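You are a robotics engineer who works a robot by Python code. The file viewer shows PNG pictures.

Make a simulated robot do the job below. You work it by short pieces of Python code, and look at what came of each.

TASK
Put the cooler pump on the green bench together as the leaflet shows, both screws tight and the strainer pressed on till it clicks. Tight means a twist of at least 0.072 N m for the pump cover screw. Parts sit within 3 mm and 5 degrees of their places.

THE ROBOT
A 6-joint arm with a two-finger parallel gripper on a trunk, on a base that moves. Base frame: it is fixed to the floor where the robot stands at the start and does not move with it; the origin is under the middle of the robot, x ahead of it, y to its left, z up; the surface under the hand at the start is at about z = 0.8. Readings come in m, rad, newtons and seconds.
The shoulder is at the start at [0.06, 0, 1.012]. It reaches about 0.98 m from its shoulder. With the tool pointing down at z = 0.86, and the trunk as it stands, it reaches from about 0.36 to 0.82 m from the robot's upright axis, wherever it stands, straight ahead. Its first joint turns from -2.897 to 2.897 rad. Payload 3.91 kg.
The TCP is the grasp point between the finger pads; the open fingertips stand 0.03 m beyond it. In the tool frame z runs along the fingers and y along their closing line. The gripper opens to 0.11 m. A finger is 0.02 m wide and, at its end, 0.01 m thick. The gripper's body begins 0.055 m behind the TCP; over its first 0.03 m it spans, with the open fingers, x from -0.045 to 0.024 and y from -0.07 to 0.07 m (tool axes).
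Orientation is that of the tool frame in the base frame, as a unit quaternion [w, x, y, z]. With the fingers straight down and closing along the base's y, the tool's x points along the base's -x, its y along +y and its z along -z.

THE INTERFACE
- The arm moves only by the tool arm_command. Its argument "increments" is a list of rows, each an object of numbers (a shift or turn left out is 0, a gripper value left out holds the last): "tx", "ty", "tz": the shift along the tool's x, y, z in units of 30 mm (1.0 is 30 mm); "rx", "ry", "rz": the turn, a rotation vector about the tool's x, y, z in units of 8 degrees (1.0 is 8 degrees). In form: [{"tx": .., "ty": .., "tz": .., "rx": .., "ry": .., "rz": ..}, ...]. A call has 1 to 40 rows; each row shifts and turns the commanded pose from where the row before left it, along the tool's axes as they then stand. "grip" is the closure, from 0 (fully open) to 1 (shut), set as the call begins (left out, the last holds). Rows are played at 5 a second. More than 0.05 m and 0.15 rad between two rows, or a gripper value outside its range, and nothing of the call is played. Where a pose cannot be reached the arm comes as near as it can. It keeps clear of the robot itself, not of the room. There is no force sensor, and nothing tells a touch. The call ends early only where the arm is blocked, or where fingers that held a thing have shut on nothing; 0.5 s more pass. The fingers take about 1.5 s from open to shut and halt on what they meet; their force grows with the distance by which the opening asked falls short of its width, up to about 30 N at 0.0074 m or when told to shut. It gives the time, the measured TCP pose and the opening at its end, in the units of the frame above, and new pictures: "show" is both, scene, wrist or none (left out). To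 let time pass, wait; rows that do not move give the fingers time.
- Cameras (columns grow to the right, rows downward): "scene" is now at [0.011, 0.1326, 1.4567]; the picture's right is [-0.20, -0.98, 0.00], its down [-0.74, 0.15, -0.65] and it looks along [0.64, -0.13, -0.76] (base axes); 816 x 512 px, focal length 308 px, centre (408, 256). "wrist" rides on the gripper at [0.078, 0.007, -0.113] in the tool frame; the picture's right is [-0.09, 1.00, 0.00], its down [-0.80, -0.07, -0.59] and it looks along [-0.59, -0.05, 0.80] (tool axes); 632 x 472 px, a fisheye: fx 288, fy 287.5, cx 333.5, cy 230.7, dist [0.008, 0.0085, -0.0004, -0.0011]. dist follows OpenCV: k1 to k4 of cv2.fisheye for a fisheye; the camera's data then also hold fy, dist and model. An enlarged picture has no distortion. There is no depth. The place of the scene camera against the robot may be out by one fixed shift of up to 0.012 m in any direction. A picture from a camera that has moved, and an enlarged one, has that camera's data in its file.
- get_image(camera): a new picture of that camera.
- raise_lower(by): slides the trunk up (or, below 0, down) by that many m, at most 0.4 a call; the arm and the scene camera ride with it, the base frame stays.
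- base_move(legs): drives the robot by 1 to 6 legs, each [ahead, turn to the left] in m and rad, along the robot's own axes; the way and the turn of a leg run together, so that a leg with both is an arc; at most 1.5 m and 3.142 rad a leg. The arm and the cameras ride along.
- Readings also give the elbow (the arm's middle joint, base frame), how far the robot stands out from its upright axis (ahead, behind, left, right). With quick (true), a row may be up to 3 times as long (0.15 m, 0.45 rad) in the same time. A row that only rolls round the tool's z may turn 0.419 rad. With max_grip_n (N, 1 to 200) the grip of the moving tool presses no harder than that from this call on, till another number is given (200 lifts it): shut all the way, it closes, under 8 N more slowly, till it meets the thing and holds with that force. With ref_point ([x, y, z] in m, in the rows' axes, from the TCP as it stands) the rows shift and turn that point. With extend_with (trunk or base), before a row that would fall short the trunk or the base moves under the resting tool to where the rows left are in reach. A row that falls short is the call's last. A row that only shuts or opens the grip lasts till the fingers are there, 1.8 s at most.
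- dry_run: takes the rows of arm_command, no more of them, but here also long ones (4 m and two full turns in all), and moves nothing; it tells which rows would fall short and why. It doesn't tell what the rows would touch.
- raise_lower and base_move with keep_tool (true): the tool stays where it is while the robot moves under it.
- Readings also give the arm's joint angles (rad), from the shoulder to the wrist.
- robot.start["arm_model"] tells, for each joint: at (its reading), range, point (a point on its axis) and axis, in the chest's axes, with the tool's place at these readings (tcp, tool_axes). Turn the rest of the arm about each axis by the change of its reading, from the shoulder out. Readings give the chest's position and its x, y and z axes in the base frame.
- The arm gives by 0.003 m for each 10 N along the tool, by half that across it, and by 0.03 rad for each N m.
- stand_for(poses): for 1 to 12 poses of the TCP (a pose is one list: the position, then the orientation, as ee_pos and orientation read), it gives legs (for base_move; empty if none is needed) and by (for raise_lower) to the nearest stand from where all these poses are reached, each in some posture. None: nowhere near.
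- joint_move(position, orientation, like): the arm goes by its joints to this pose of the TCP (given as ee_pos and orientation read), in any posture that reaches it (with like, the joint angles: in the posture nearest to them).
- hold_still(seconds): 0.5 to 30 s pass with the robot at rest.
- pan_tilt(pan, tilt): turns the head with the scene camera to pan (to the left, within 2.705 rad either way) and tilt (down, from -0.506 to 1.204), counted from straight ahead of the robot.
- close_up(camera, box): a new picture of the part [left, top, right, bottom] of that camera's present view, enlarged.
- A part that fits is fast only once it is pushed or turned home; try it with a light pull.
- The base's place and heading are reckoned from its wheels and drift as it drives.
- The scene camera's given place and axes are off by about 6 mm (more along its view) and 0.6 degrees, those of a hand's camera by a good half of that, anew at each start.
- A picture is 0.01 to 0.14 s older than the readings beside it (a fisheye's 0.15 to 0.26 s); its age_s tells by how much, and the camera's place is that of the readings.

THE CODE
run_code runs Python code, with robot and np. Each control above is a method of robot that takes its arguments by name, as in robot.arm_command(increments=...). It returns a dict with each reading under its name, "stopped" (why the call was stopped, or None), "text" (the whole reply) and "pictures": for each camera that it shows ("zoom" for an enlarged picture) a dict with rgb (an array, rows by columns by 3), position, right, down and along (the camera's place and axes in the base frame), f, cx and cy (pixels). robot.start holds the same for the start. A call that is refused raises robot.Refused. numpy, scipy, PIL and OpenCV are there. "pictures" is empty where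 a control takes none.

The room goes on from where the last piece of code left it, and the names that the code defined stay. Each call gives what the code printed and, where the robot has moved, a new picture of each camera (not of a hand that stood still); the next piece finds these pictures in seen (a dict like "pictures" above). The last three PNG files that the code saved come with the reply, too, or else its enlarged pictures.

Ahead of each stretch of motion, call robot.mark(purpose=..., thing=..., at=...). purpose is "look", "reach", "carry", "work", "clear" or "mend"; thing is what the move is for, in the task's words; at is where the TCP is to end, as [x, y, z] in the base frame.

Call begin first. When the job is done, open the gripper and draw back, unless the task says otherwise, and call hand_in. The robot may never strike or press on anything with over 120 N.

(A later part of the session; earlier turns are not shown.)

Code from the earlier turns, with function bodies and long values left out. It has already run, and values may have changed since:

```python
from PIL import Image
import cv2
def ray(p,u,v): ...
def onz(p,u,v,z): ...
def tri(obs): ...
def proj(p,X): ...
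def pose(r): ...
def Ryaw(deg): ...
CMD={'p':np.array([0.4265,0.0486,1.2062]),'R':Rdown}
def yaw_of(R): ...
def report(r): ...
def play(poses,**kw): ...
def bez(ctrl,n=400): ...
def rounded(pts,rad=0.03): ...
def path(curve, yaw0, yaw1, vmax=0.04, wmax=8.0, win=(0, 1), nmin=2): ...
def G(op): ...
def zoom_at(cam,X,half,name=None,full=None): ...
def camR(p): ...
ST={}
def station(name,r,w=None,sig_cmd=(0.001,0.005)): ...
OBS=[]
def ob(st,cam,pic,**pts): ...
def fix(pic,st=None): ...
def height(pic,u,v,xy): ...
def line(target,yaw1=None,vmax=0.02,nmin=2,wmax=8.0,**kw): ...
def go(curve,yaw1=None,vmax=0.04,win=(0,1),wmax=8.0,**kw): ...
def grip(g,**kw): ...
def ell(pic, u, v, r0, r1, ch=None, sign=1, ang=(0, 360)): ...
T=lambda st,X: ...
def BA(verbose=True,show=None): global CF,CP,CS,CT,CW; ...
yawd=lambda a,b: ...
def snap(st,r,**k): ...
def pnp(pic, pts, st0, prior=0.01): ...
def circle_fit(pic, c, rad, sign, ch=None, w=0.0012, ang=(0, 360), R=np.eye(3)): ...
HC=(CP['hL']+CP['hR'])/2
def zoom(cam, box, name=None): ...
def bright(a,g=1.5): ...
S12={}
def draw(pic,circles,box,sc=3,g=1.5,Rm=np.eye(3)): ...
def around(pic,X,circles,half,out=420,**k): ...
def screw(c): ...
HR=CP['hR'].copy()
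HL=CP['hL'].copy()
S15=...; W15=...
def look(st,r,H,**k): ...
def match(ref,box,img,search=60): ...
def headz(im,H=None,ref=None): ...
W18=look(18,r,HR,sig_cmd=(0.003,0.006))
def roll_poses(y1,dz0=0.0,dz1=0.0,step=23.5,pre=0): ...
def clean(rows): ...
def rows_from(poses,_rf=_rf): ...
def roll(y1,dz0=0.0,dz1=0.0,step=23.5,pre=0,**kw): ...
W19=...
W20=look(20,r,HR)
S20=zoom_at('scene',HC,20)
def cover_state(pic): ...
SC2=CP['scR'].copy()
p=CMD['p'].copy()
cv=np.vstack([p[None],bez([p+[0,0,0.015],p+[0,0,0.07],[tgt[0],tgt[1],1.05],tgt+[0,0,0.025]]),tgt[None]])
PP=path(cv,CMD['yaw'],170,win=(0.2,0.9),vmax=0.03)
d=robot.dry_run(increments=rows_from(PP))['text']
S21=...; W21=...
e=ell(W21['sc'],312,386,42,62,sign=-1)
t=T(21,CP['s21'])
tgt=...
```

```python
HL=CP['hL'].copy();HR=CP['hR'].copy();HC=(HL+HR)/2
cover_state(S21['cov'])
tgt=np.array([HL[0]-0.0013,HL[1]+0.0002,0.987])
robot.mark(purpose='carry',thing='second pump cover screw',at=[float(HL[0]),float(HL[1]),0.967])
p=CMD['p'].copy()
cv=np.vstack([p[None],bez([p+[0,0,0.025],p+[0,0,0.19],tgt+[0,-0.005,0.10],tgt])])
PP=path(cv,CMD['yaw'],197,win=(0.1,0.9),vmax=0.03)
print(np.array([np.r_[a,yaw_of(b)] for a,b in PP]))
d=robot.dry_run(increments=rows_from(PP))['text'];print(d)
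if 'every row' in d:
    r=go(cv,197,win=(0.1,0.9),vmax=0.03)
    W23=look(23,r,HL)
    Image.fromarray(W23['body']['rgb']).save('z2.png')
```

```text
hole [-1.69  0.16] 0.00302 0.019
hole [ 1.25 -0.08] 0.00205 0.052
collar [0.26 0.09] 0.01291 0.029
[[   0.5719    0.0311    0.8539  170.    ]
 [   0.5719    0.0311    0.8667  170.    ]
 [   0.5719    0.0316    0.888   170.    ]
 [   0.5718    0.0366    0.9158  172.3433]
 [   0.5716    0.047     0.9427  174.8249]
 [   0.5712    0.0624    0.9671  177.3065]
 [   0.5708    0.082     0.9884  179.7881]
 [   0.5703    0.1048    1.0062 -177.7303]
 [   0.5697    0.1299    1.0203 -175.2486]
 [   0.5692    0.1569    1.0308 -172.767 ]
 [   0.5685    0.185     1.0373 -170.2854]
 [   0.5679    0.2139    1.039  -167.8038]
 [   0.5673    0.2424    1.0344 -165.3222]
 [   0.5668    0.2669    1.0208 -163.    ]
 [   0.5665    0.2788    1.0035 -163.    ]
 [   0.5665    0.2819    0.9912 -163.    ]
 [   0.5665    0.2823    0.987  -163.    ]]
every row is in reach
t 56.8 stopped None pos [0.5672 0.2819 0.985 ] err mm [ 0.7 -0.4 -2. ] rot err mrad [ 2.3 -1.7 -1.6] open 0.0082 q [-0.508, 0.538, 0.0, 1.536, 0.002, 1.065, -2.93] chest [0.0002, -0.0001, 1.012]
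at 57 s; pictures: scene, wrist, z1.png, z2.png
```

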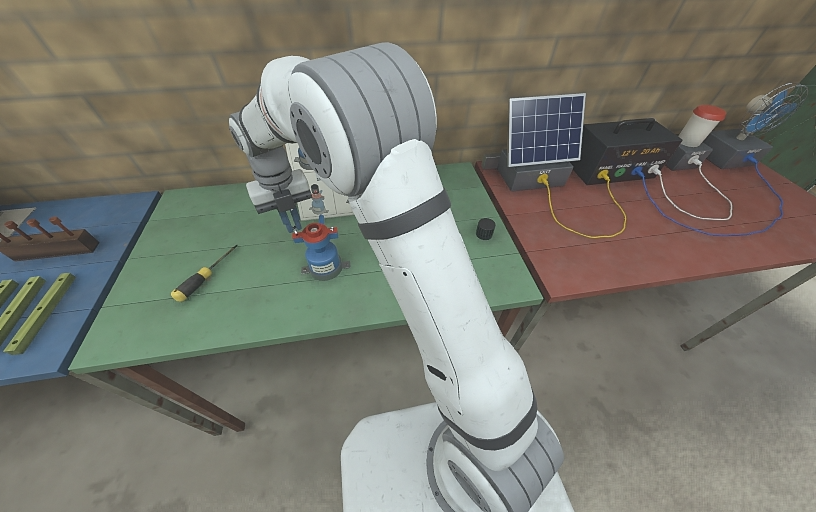

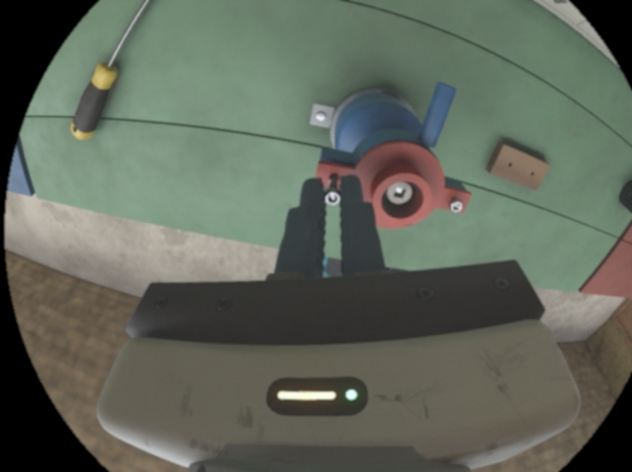

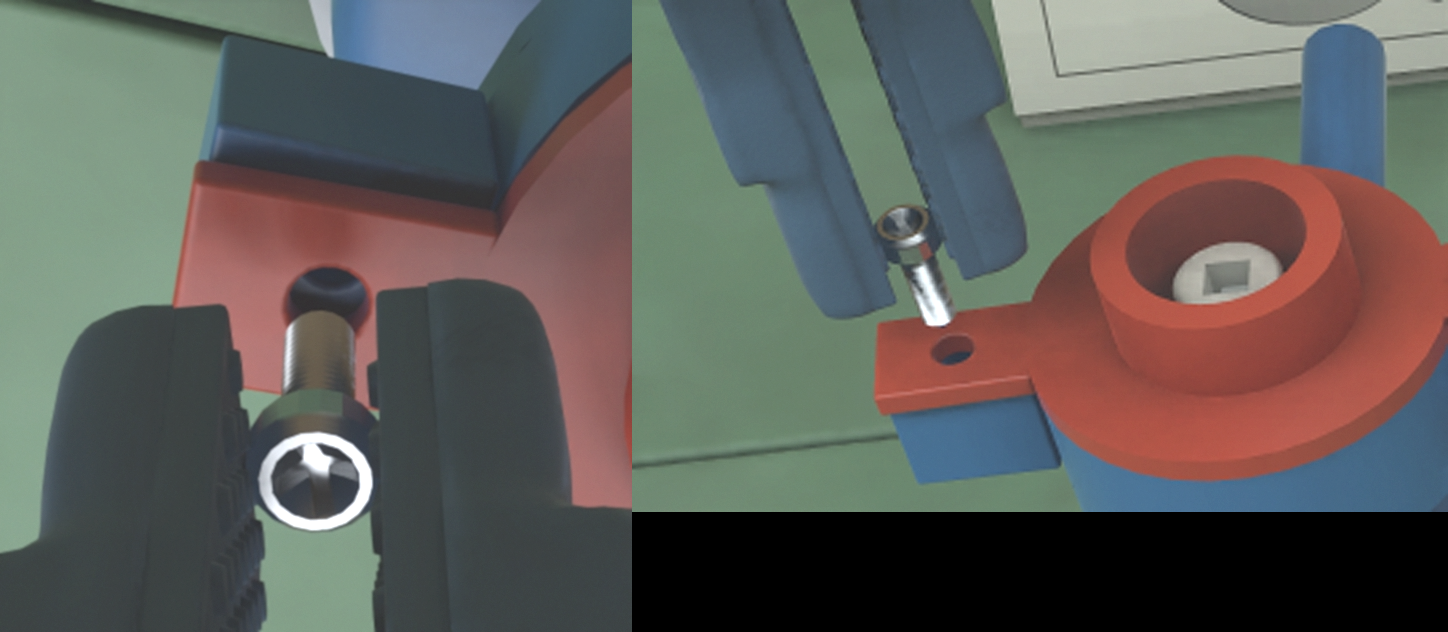

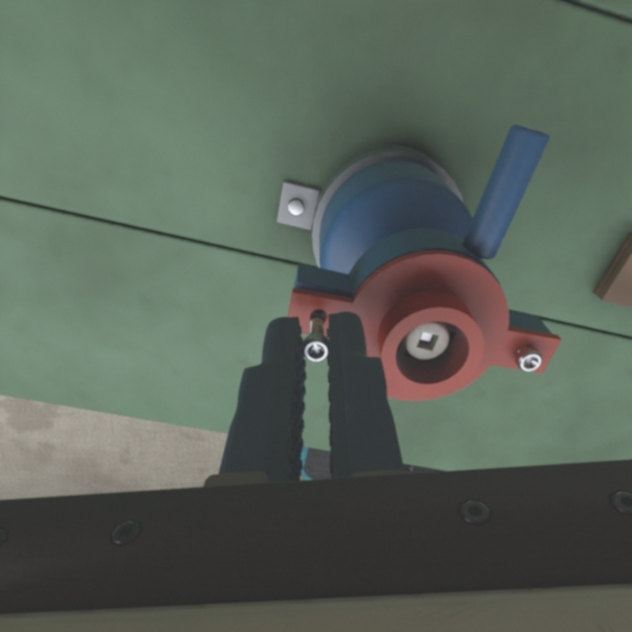

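```python
e=[ell(W23['sc'],315,480,44,66,sign=-1),ell(W23['sc'],327,304,28,54,ch=(1,0,0),ang=(160,400)),ell(W23['S'],952-632,349,9,28,ch=(1,0,0))];print(e)
d,q=match(S15['body']['rgb'],(398,165,446,205),W23['S']['rgb'],170);uv=np.array([421,185])+d;print(uv,q)
ob(23,'w',W23['sc'],s23=e[0][0],o23=e[1][0]+(2.5,),Fpm=(223,305,3),Fpp=(378,291,3))
ob(23,'w',W23['body'],gF=(283.5,181.5),gN=(277,221),boltL=(296,207),n23RF=(559.5,339.5),n23RN=(543.5,374))
ob(23,'s',W23['S'],s23=tuple(uv)+(2,),o23=e[2][0],Fmm=(895-632,303,3),Fmp=(965-632,280,3))
ob(23,'s',S21['cov'],n23RF=(650,193),n23RN=(654,248))
BA(False,show=['s23','o23','hL'])
print('head in tool',T(23,CP['s23']))
c=CP['s23'];cs=screw(c)+[(c+[0,0,-0.019],0.0025),(c+[0,0,-0.020],0.002),(CP['o23'],0.003),(CP['hL'],0.0026)]
X=c+[0,0,-0.015]
Image.fromarray(np.hstack([around(fix(W23['sc'],23),X,cs,190,630),around(fix(W23['S']),X,cs,100,630)])).save('z3.png')
```

```text
[((315.07, 480.78), (97.4, 113.3)), ((326.08, 307.81), (81.7, 87.3)), ((317.39, 344.22), (40.5, 45.9))]
[270.8644 222.4546] 0.756
cost 119.1 n 501
st 23 vs read [-0.8  0.6  1.2] vs cmd [-0.   0.3 -0.8] [ 0.3 -2.7  0.3]
hL [0.5679 0.282  0.9324] [0.3 0.3 0.6]
o23 [0.5661 0.2821 0.9371] [0.4 0.3 0.7]
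s23 [0.566  0.2824 0.962 ] [0.4 0.3 0.7]
  big 3 s eRN [-3.4  2.5]
  big 12 w mRN [-1.   2.7]
  big 12 s mRF [ 2.5 -0.6]
head in tool [-0.0005 -0.      0.0242]
at 57 s; pictures: z3.png
```

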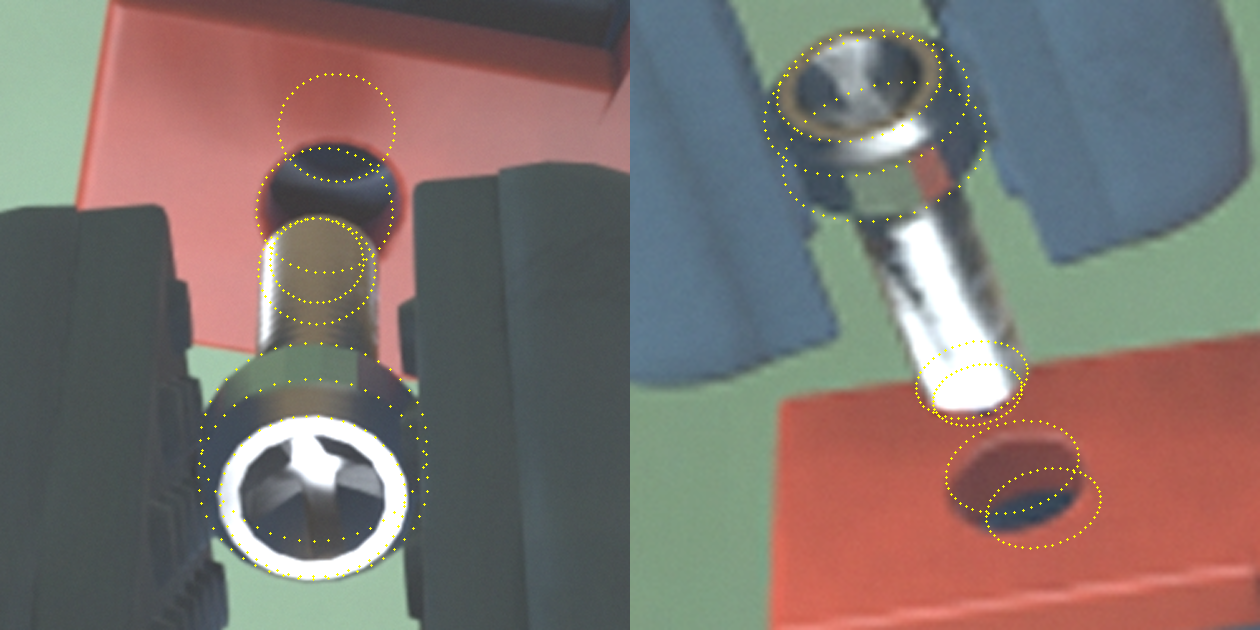

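```python
OBS[:]=[o for o in OBS if o['name']!='o23']
p=CMD['p'].copy();R=CMD['R']
robot.mark(purpose='mend',thing='pump cover',at=(p+[0.0019,-0.0004,-0.0087]).round(4).tolist())
r=play([(p+d,R) for d in ([0,-0.0002,-0.002],[0,-0.0003,-0.005],[0,-0.0003,-0.0075],[0.0002,-0.0003,-0.0085],[0.0011,-0.0004,-0.0086],[0.0019,-0.0004,-0.0087])])
W24=look(24,r,HL)
S24=zoom_at('scene',HC,20,'z2.png')
```

```text
t 58.4 stopped None pos [0.5687 0.2817 0.9784] err mm [ 0.3 -0.2  0.1] rot err mrad [ 2.3 -1.7 -1.6] open 0.0082 q [-0.504, 0.55, 0.0, 1.541, 0.002, 1.051, -2.932] chest [0.0001, -0.0001, 1.012]
at 58 s; pictures: scene, wrist, z1.png, z2.png
```

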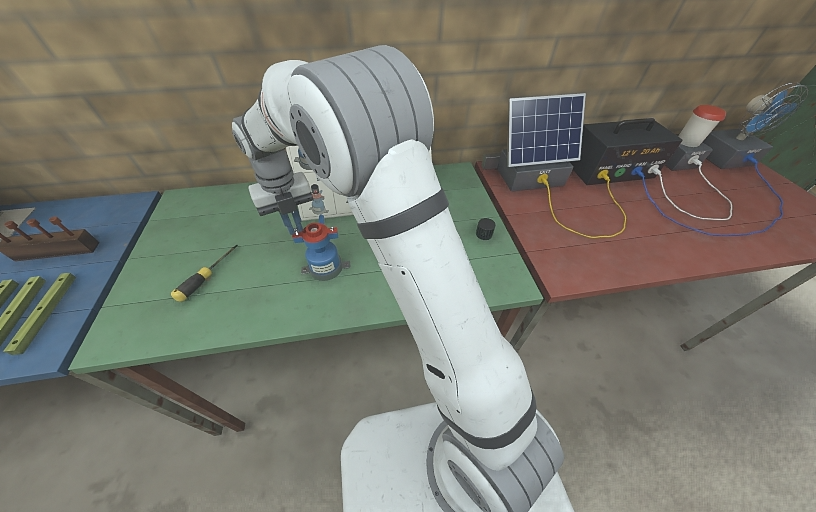

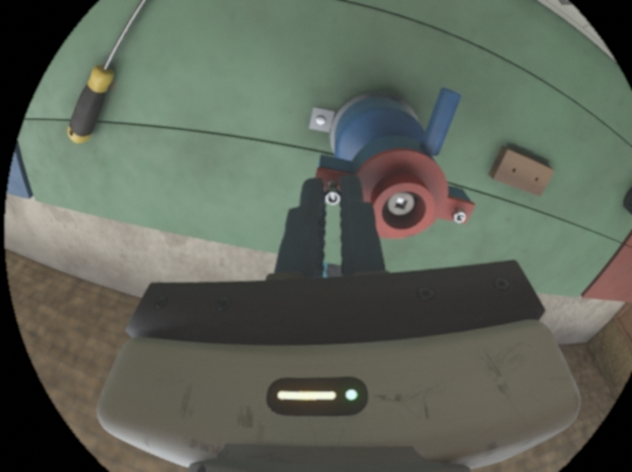

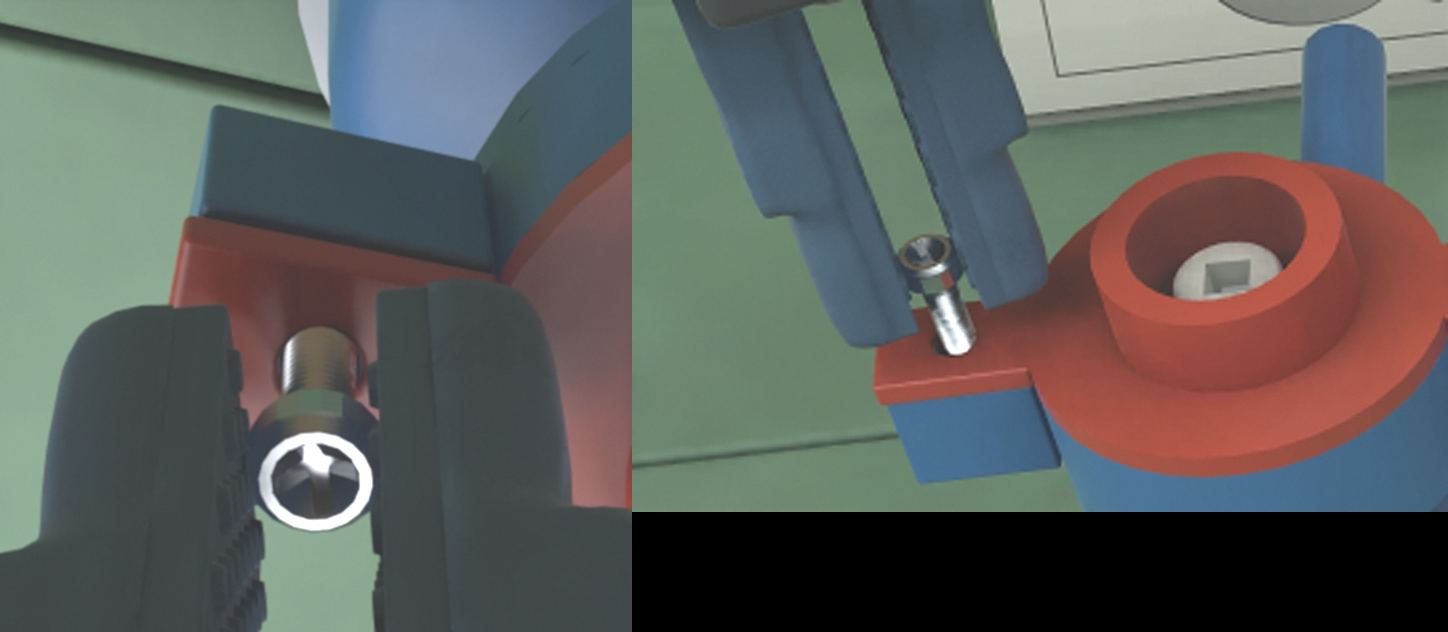

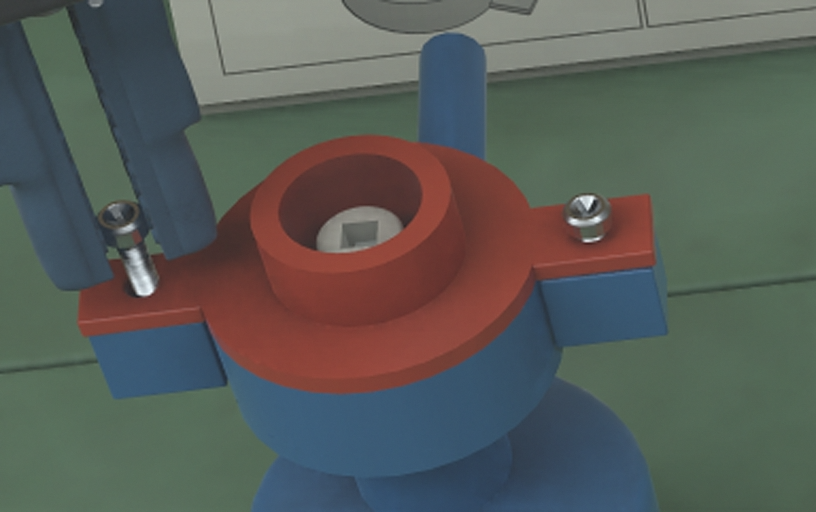

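```python
d,q=match(W23['S']['rgb'],(247,203,295,243),W24['S']['rgb'],70);uv24=np.array([271,221.5])+d;print(uv24,q)
ob(23,'w',W23['sc'],lugB=(224,35,2.5));ob(24,'w',W24['sc'],lugB=(213,104,2.5),s24=(315.07,480.8))
for nm,uv in dict(gF=(283.5,181.5),gN=(277,221),boltL=(296,207)).items():
    u,v=int(uv[0]),int(uv[1]);dd,q=match(W23['body']['rgb'],(u-12,v-12,u+12,v+12),W24['body']['rgb'],20);ob(24,'w',W24['body'],**{nm:tuple(np.array(uv)+dd)})
e1=ell(W23['body'],530,362,6,15,sign=-1)[0];dd,q=match(W23['body']['rgb'],(515,348,545,376),W24['body']['rgb'],30)
ob(23,'w',W23['body'],s1=e1);ob(24,'w',W24['body'],s1=tuple(np.array(e1)+dd));ob(24,'s',W20['S'],s1=(447.5,290.5))
ob(24,'s',W24['S'],s24=tuple(uv24),Fmm=(917-632,332,3),Fmp=(987-632,309,3))
BA(False,show=['s23','s24','hL','hR','s1'])
print('head in tool',T(24,CP['s24']))
c=CP['s24'];cs=screw(c)+[([c[0],c[1],0.9359],0.0025),(CP['hL'],0.0026)]
X=c+[0,0,-0.012]
Image.fromarray(np.hstack([around(fix(W24['sc'],24),X,cs,190,630),around(fix(W24['S']),X,cs,100,630)])).save('z3.png')
```

```text
[293.0376 251.2855] 0.974
cost 120.9 n 521
st 24 vs read [ 0.   0.1 -0.6] vs cmd [ 0.3 -0.  -0.5] [ 2.4 -2.   0.9]
hL [0.5679 0.282  0.9325] [0.3 0.2 0.6]
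hR [0.5659 0.2002 0.9324] [0.3 0.2 0.6]
s1 [0.5663 0.1999 0.9427] [0.4 0.2 0.7]
s23 [0.5659 0.2822 0.9622] [0.4 0.3 0.7]
s24 [0.5684 0.2817 0.9537] [0.3 0.3 0.6]
  big 3 s eRN [-3.4  2.5]
  big 12 w mRN [-1.   2.7]
  big 12 s mRF [ 2.5 -0.6]
  big 15 w mLF [-2.5 -0. ]
head in tool [-0.0004  0.      0.0241]
at 58 s; pictures: z3.png
```

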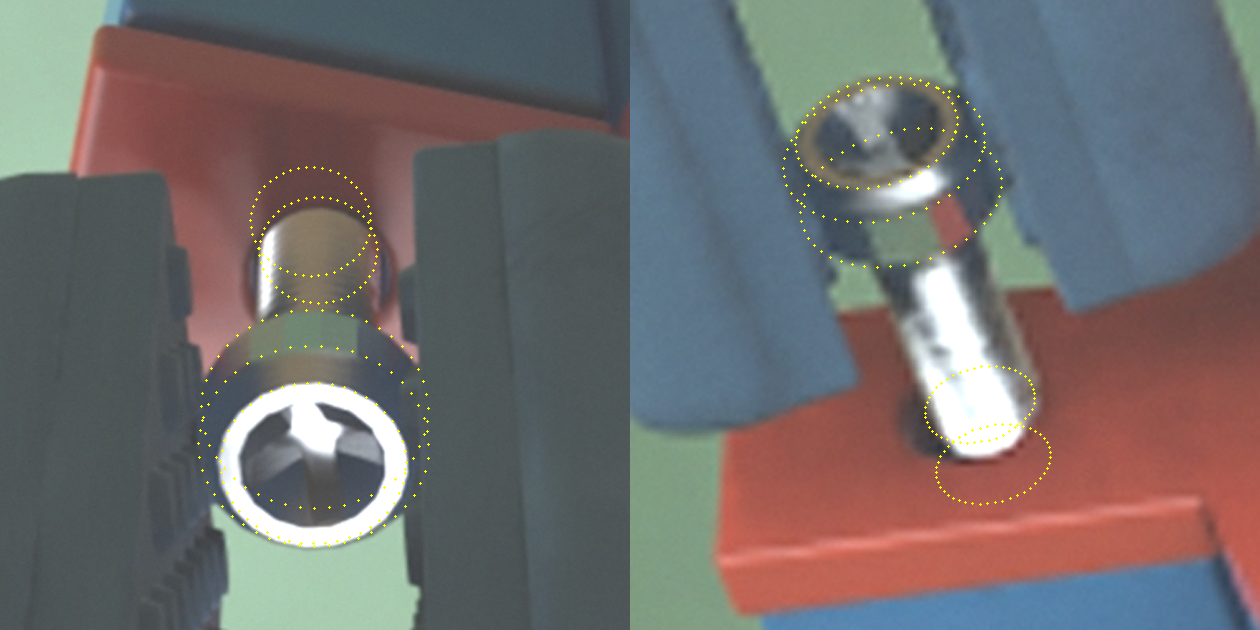

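```python
p=CMD['p'].copy();d=np.array([-0.0005,0.0003,0.9665-p[2]])
robot.mark(purpose='carry',thing='second pump cover screw',at=(p+d).round(4).tolist())
r=go(rounded([p,p+[d[0],d[1],-0.0008],p+d],0.0004),vmax=0.0025)
W25=look(25,r,HL);ST.pop(25)
def headzL(im):
    d,q=match(W24['S']['rgb'],(269,233,317,273),im['rgb'],90);uv=uv24+d;s=fix(im);z=height(s,*uv,HL);print('head',uv,q,onz(s,*uv,z),'vs cmd',round((z-CMD['p'][2])*1000,2));return z
headzL(W25['S']);print(ell(W25['sc'],315,480,44,66,sign=-1))
```

```text
t 60.0 stopped None pos [0.5685 0.2812 0.9669] err mm [ 0.6 -1.   0.4] rot err mrad [ 4.5 -3.4 -1.6] open 0.0082 q [-0.506, 0.559, 0.0, 1.555, 0.002, 1.025, -2.93] chest [0.0002, -0.0002, 1.0121]
head [308.4829 302.376 ] 0.961 [0.5678 0.2819 0.9439] vs cmd -22.57
((315.24, 476.29), (98.3, 113.1))
at 60 s; pictures: scene, wrist, z1.png
```

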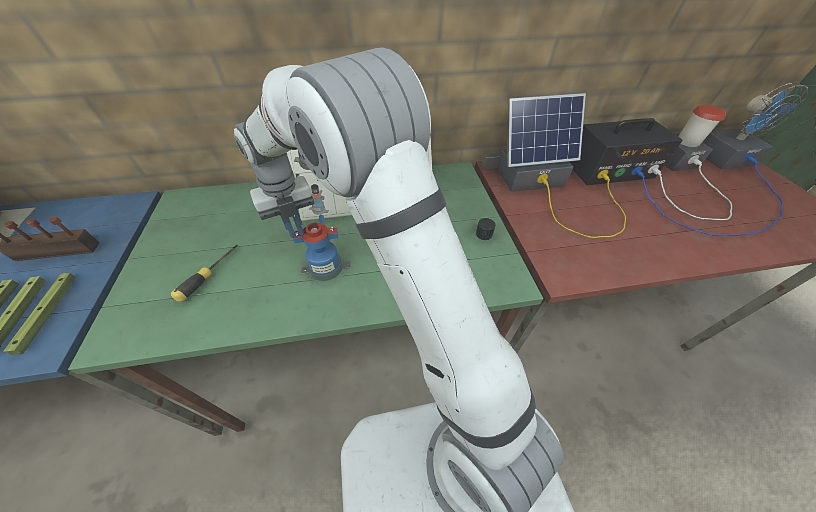

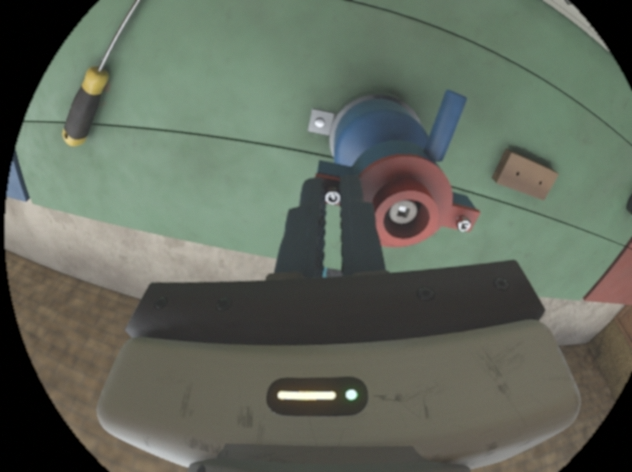

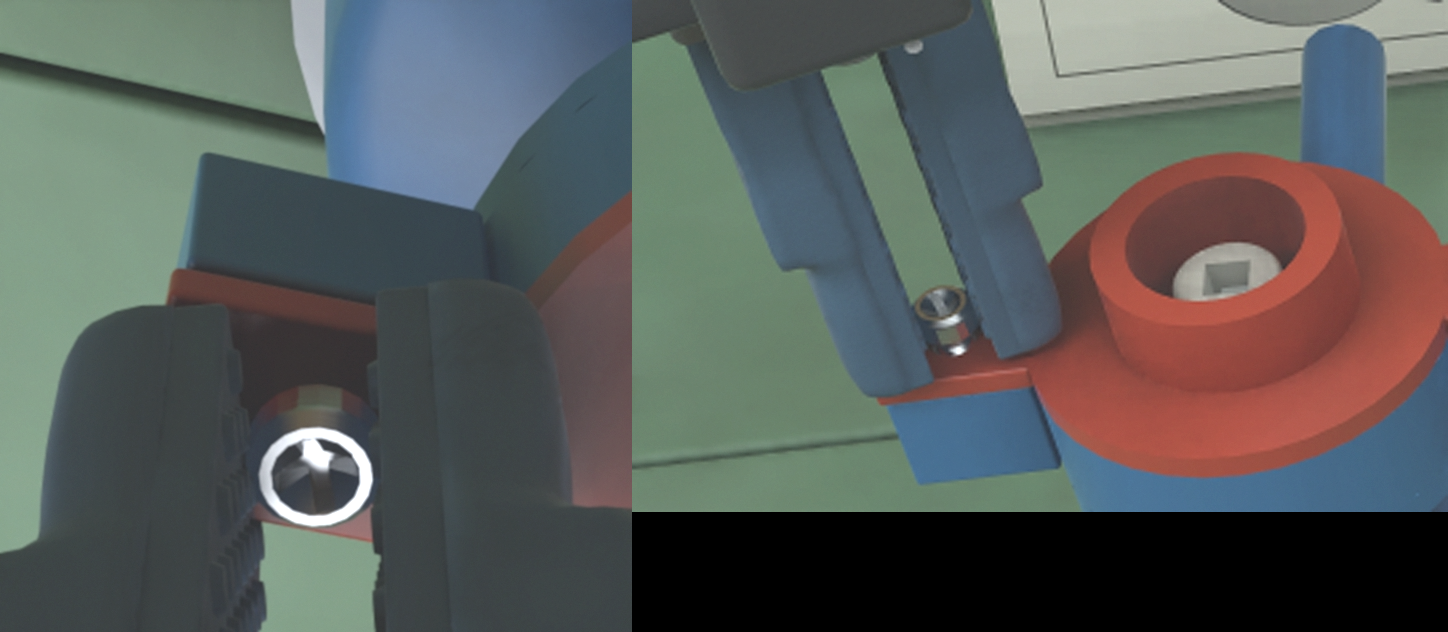

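```python
robot.mark(purpose='work',thing='second pump cover screw',at=CMD['p'].round(4).tolist())
def back(y1,z,lift=0.0065,op=0.0117):
    grip(G(op))
    return roll(y1,lift,z-(CMD['p'][2]+lift))
d=robot.dry_run(increments=rows_from(roll_poses(-139,-0.0005)))['text'];print(d)
if 'every row' in d:
    r=roll(-139,-0.0005)
    Wa=look(26,r,HL);ST.pop(26)
    Image.fromarray(Wa['sc']['rgb']).save('z2.png')
    r=back(197,0.9675)
    W26=look(26,r,HL);ST.pop(26);headzL(W26['S']);print(ell(W26['sc'],315,478,44,66,sign=-1))
```

```text
every row is in reach
t 63.6 stopped None pos [0.5683 0.2827 0.9666] err mm [0.4 0.5 0.6] rot err mrad [-0.5 -4.4 -6.9] open 0.0083 q [-0.508, 0.56, 0.0, 1.555, -0.002, 1.025, 2.939] chest [0.0002, -0.0002, 1.012]
t 64.1 stopped None pos [0.5663 0.283  0.9666] err mm [-1.6  0.8  0.6] rot err mrad [ 2.1 -5.6 -2.5] open 0.0119 q [-0.508, 0.559, 0.0, 1.557, -0.002, 1.023, 2.936] chest [-0.0, -0.0002, 1.012]
t 67.8 stopped None pos [0.5666 0.2831 0.9667] err mm [-1.3  0.9 -0.8] rot err mrad [3.4 4.5 0.4] open 0.0119 q [-0.506, 0.562, 0.0, 1.553, 0.003, 1.03, -2.934] chest [0.0001, -0.0002, 1.012]
head [310.8114 305.1763] 0.813 [0.5679 0.2818 0.9433] vs cmd -24.22
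((318.19, 470.11), (98.9, 113.1))
at 68 s; pictures: scene, wrist, z2.png, z1.png
```

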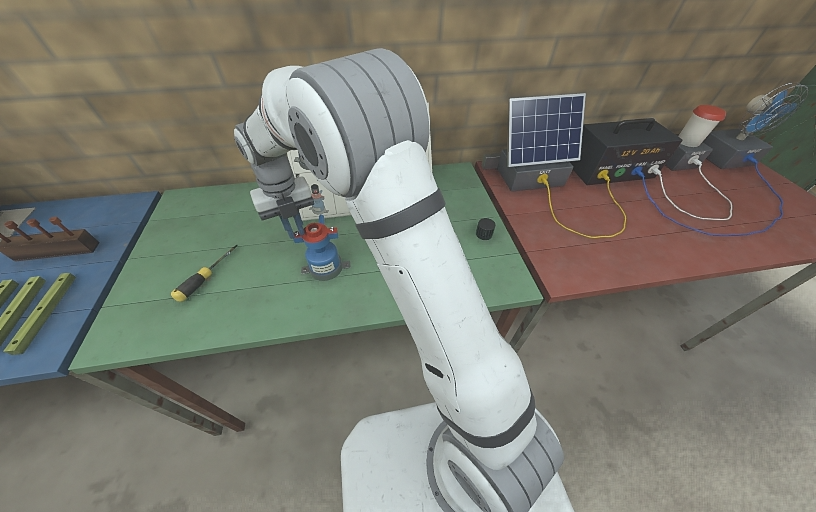

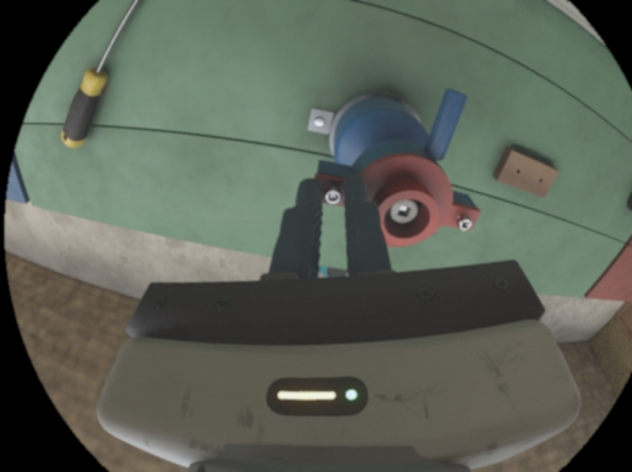

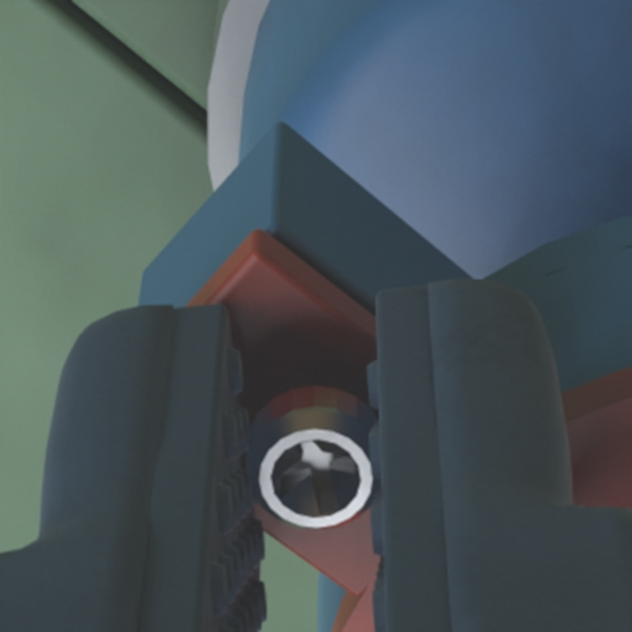

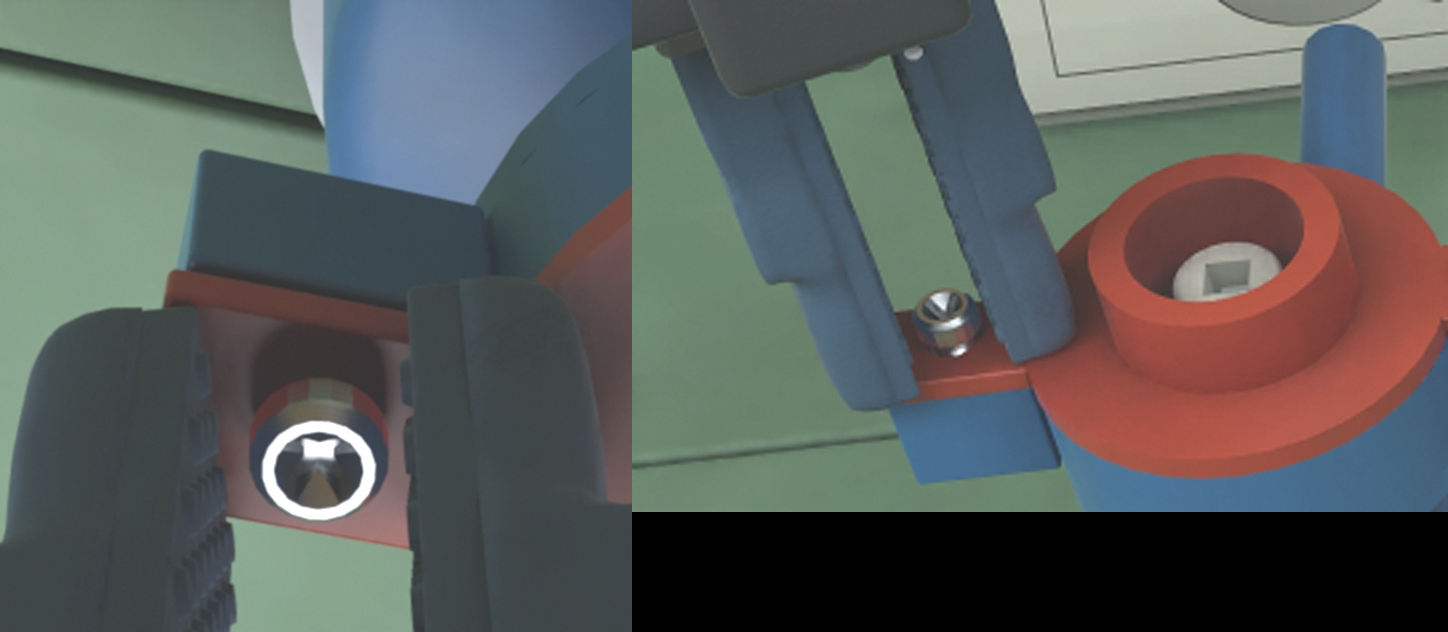

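```python
def roll_poses(y1,dz0=0.0,dz1=0.0,step=23.5,pre=0,dxy=(0,0)):
    y0=CMD['yaw'];p=CMD['p'].copy();s=np.sign(y1-y0);tot=abs(y1-y0)
    n=int(np.ceil((tot-16)/step));Y=[y0+s*8]+[y0+s*(8+(tot-16)*(i+1)/n) for i in range(n)]+[y1]
    Z=[dz0]*(n+1)+[dz0+dz1]
    return [(p+[dxy[0],dxy[1],z],Ryaw(y)) for y,z in zip(Y,Z)]
def roll(y1,dz0=0.0,dz1=0.0,step=23.5,dxy=(0,0),**kw):
    r=play(roll_poses(y1,dz0,dz1,step,0,dxy),**kw);CMD['yaw']=y1;return r
def back(y1,z,lift=0.0065,op=0.0117,dxy=(0,0)):
    grip(G(op))
    return roll(y1,lift,z-(CMD['p'][2]+lift),dxy=dxy)
def wsc(): return zoom('wrist',[298,145,368,215])
def ssc(H): return zoom_at('scene',H+[0,0.01 if H[1]<0.24 else -0.01,0.015],16)
def crop(p): return cv2.resize(bright(p['rgb'][385:565,225:405],1.4),None,fx=2,fy=2,interpolation=cv2.INTER_CUBIC)
STROKES=[]
for k in range(3):
    r=grip(1.0,max_grip_n=20);a=wsc()
    r=roll(-139,-0.0005);b=wsc()
    if r['stopped'] or abs(r['opening']-0.0083)>0.0006: print('odd');break
    r=back(197,0.9679,dxy=(0.0003,0) if k==0 else (0,0))
    s=ssc(HL);z=headzL(s);STROKES.append((a,b,s))
    print(k,ell(a,315,474,40,70,sign=-1),ell(b,315,474,40,70,sign=-1))
    if z<0.9404: break
Image.fromarray(np.vstack([np.hstack([crop(t[i]) for t in STROKES]) for i in (0,1)])).save('z2.png')
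W27=look(27,r,HL);ST.pop(27)
```

```text
t 68.5 stopped None pos [0.5668 0.2826 0.9667] err mm [-1.1  0.4 -0.8] rot err mrad [1.4 4.3 0.4] open 0.0079 q [-0.506, 0.562, 0.0, 1.553, 0.002, 1.03, -2.934] chest [0.0001, -0.0001, 1.012]
t 72.1 stopped None pos [0.5693 0.2821 0.9676] err mm [ 1.4 -0.1  0.6] rot err mrad [-0.7  1.9  1.3] open 0.008 q [-0.506, 0.562, 0.0, 1.552, 0.002, 1.03, 2.932] chest [0.0001, -0.0001, 1.012]
t 72.7 stopped None pos [0.5694 0.2821 0.9676] err mm [ 1.5 -0.1  0.6] rot err mrad [-0.7  1.9  1.3] open 0.0118 q [-0.506, 0.562, 0.0, 1.55, 0.002, 1.03, 2.932] chest [0.0001, -0.0001, 1.012]
t 76.4 stopped None pos [0.5689 0.2817 0.9681] err mm [ 0.7 -0.5  0.2] rot err mrad [-4.  -0.6 -1.6] open 0.0118 q [-0.508, 0.562, 0.0, 1.55, -0.003, 1.031, -2.927] chest [-0.0, -0.0001, 1.012]
head [311.9511 308.445 ] 0.88 [0.5679 0.2818 0.9426] vs cmd -25.3
0 ((314.54, 469.61), (98.8, 113.6)) ((314.95, 470.78), (98.1, 112.9))
t 77.2 stopped None pos [0.5692 0.2815 0.9677] err mm [ 1.  -0.7 -0.2] rot err mrad [-5.9 -0.9 -3.6] open 0.008 q [-0.508, 0.56, 0.0, 1.55, -0.005, 1.03, -2.923] chest [0.0003, -0.0001, 1.012]
t 80.9 stopped None pos [0.5672 0.2826 0.9674] err mm [-1.   0.4  0. ] rot err mrad [ 0.   0.  -5.1] open 0.008 q [-0.506, 0.562, 0.0, 1.55, 0.0, 1.031, 2.937] chest [0.0001, -0.0001, 1.012]
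t 81.4 stopped None pos [0.5673 0.2826 0.9674] err mm [-0.9  0.4  0. ] rot err mrad [ 0.   0.  -5.1] open 0.0119 q [-0.506, 0.564, 0.0, 1.55, 0.0, 1.031, 2.937] chest [0.0001, -0.0001, 1.012]
t 85.2 stopped None pos [0.567  0.2825 0.9676] err mm [-1.2  0.3 -0.3] rot err mrad [ 5.6  2.9 -1.6] open 0.0119 q [-0.504, 0.56, 0.0, 1.552, 0.005, 1.028, -2.936] chest [0.0002, 0.0001, 1.012]
head [313.3241 312.0616] 0.934 [0.5679 0.2818 0.9419] vs cmd -26.05
1 ((315.92, 469.99), (97.7, 112.5)) ((315.61, 468.5), (97.6, 112.5))
t 86.2 stopped None pos [0.5672 0.2824 0.9679] err mm [-1.   0.2  0. ] rot err mrad [4.  0.6 0.4] open 0.0083 q [-0.506, 0.56, 0.0, 1.552, 0.003, 1.028, -2.936] chest [0.0004, -0.0001, 1.012]
t 89.9 stopped None pos [0.5672 0.2827 0.9674] err mm [-1.   0.5  0. ] rot err mrad [-1.9 -0.7 -0.6] open 0.0082 q [-0.508, 0.562, 0.0, 1.552, -0.002, 1.028, 2.936] chest [0.0001, -0.0001, 1.012]
t 90.5 stopped None pos [0.5673 0.2827 0.9674] err mm [-0.9  0.5  0. ] rot err mrad [-1.9 -0.7 -0.6] open 0.0121 q [-0.508, 0.562, 0.0, 1.55, -0.002, 1.03, 2.936] chest [0.0001, -0.0001, 1.012]
t 94.2 stopped None pos [0.5686 0.2821 0.9675] err mm [ 0.4 -0.1 -0.4] rot err mrad [-2.3  1.7  0.4] open 0.0121 q [-0.506, 0.562, 0.0, 1.548, 0.0, 1.033, -2.93] chest [-0.0, -0.0001, 1.012]
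head [315.6456 315.3161] 0.789 [0.5679 0.2817 0.9411] vs cmd -26.79
2 ((315.69, 465.0), (97.6, 112.3)) ((315.59, 463.5), (97.7, 111.8))
at 94 s; pictures: scene, wrist, z2.png, z1.png
```

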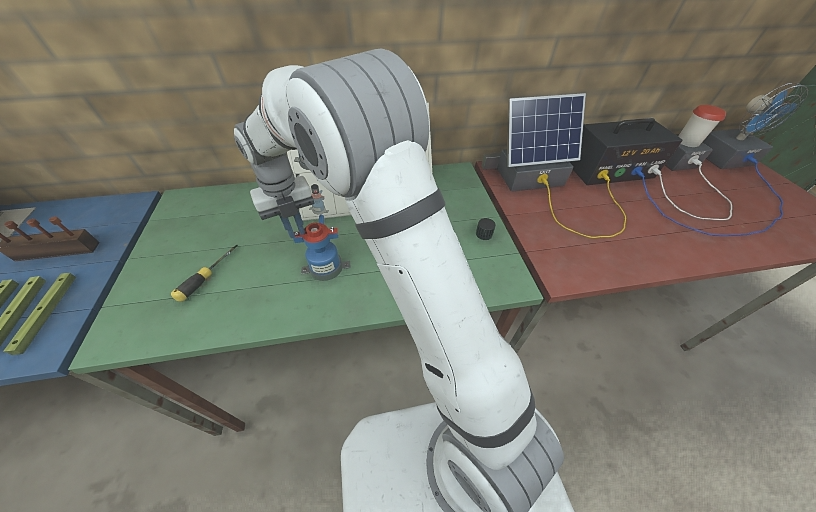

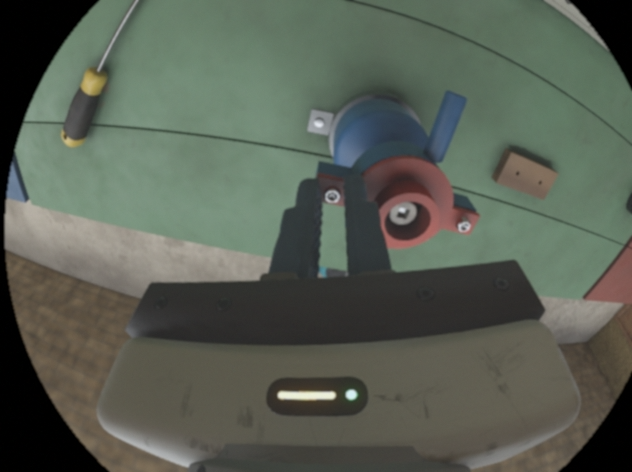

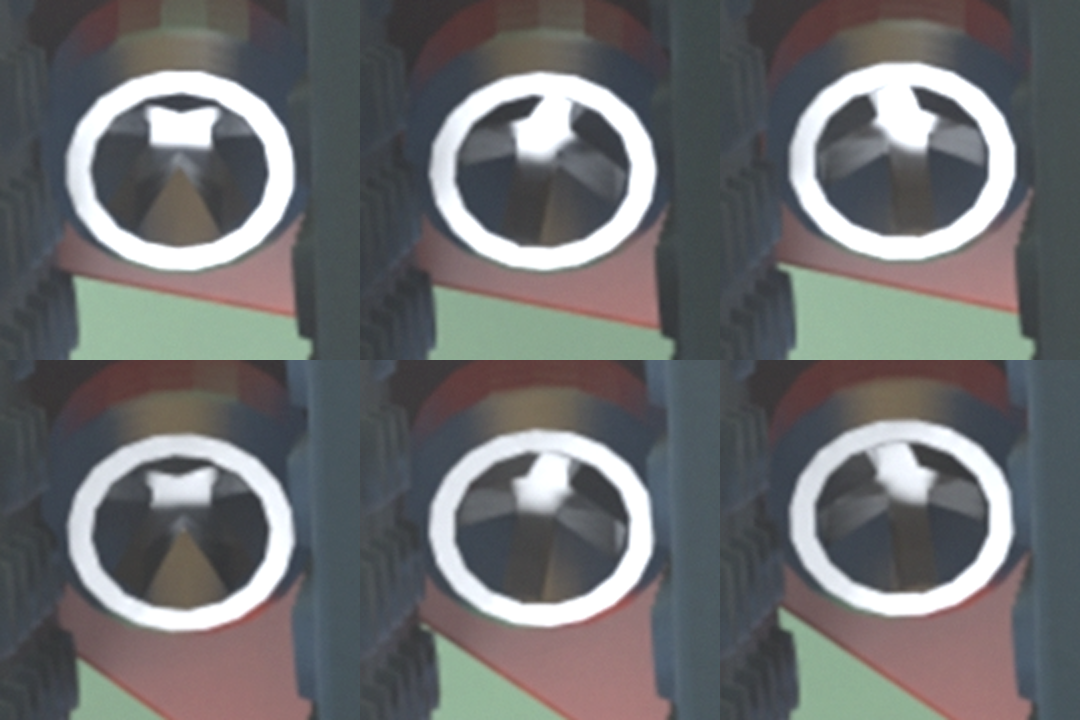

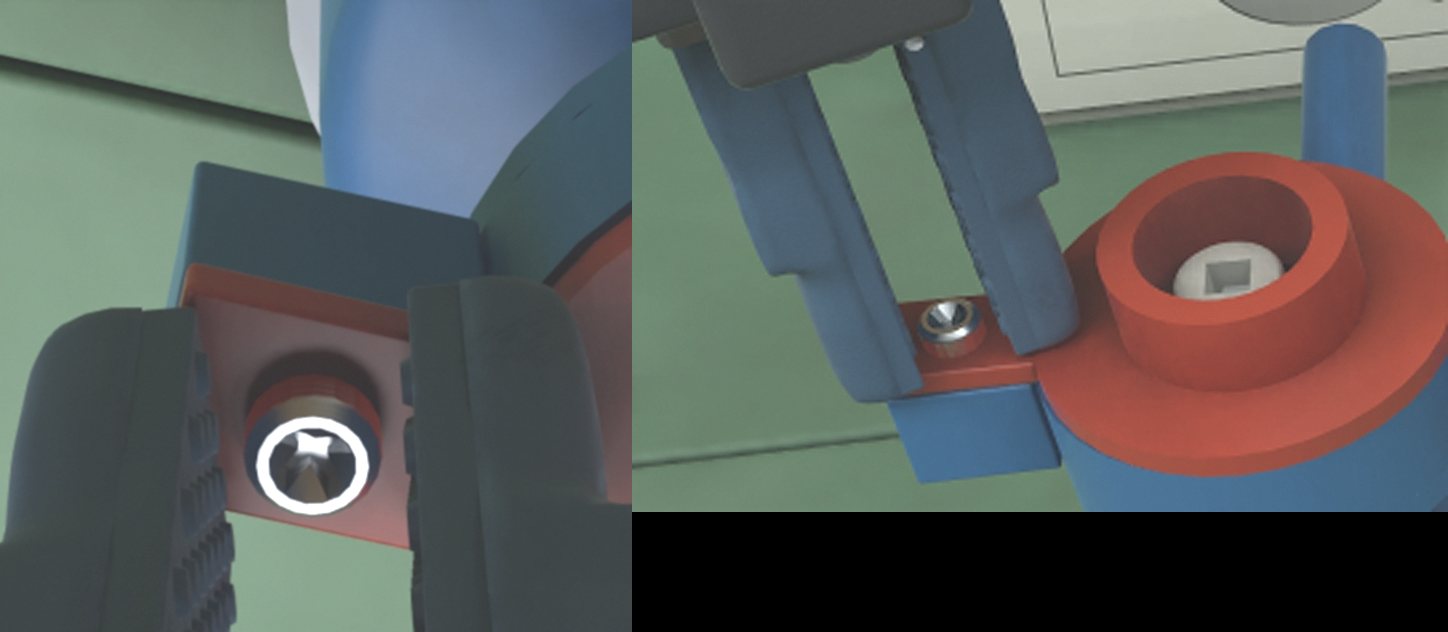

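```python
def collar(pic):
    s=fix(pic);c=np.array([HC[0],HC[1],0.9503])
    for w in (0.002,0.001): c,rad,q=circle_fit(s,c,0.0129,1,w=w,ch=(1,0,0))
    return ((c-HC)[:2]*1000).round(2),q
for nm,pic in [('12',S12['body']),('15',S15['body']),('18',W18['S']),('19',W19['S']),('20',W20['S']),('21',S21['cov']),('24',W24['S']),('25',W25['S']),('a',Wa['S']),('26',W26['S'])]+[('k%d'%i,t[2]) for i,t in enumerate(STROKES)]:
    print(nm,collar(pic))
S27=zoom_at('scene',HC,20,'z2.png')
zoom('wrist',[290,130,470,280],'z3.png');
```

```text
12 (array([ 0.37, -0.25]), 0.032)
15 (array([ 0.36, -0.31]), 0.029)
18 (array([ 0.44, -0.21]), 0.032)
19 (array([ 0.37, -0.11]), 0.036)
20 (array([-0.24, -0.07]), 0.043)
21 (array([-0.1 , -0.06]), 0.033)
24 (array([0.61, 0.07]), 0.04)
25 (array([0.54, 0.13]), 0.032)
a (array([0.61, 0.13]), 0.037)
26 (array([0.37, 0.33]), 0.03)
k0 (array([-0.07, -0.16]), 0.036)
k1 (array([ 0.32, -0.76]), 0.032)
k2 (array([ 0.48, -0.88]), 0.028)
at 94 s; pictures: z2.png, z3.png
```

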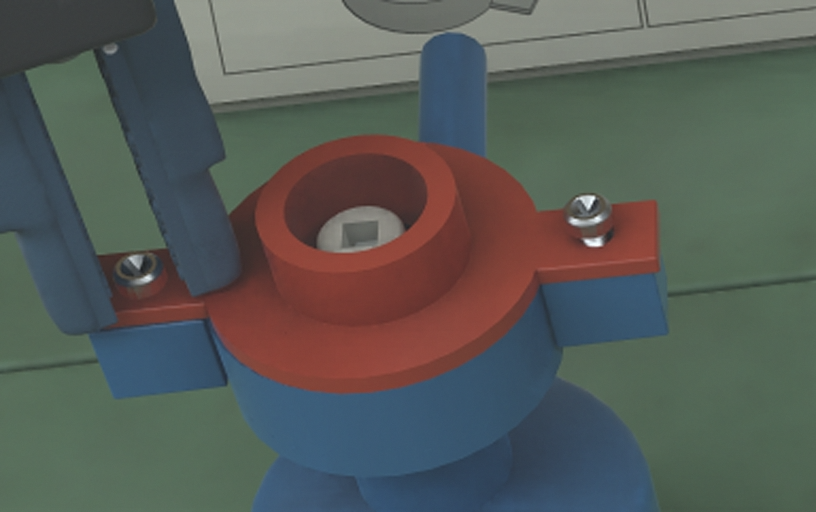

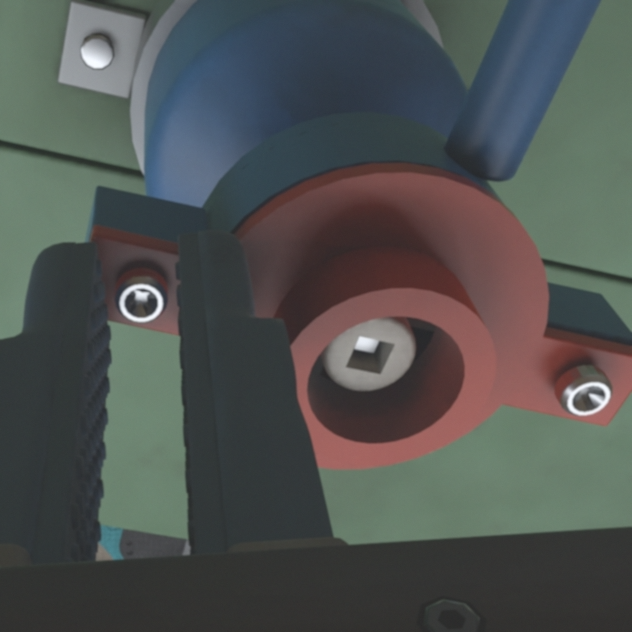

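```python
p=CMD['p'].copy();R=CMD['R']
r=play([(p+[0,0,0.001],R)]*3,grip=1.0,max_grip_n=20);a=wsc();sa=ssc(HL)
print(ell(a,315,462,40,70,sign=-1))
if abs(r['opening']-0.0082)<0.0006:
    r=roll(-139,-0.0005);b=wsc();sb=ssc(HL)
    print(ell(b,315,462,40,70,sign=-1),collar(sb))
    Image.fromarray(np.hstack([crop(a),crop(b)])).save('z2.png')
W28=look(28,r,HL);ST.pop(28)
```

```text
t 96.6 stopped None pos [0.5689 0.2825 0.968 ] err mm [ 0.7  0.3 -0.9] rot err mrad [-0.6  4.   0.4] open 0.0077 q [-0.506, 0.562, 0.0, 1.546, 0.0, 1.038, -2.93] chest [0.0003, -0.0, 1.012]
((315.77, 454.68), (96.9, 110.9))
t 100.7 stopped None pos [0.5689 0.2817 0.9691] err mm [ 0.7 -0.5  0.7] rot err mrad [-3.3  3.  -0.6] open 0.0078 q [-0.508, 0.562, 0.0, 1.546, -0.002, 1.037, 2.934] chest [0.0001, -0.0001, 1.012]
((314.75, 457.92), (105.5, 130.1)) (array([ 0.46, -0.79]), 0.039)
at 101 s; pictures: scene, wrist, z2.png, z1.png
```

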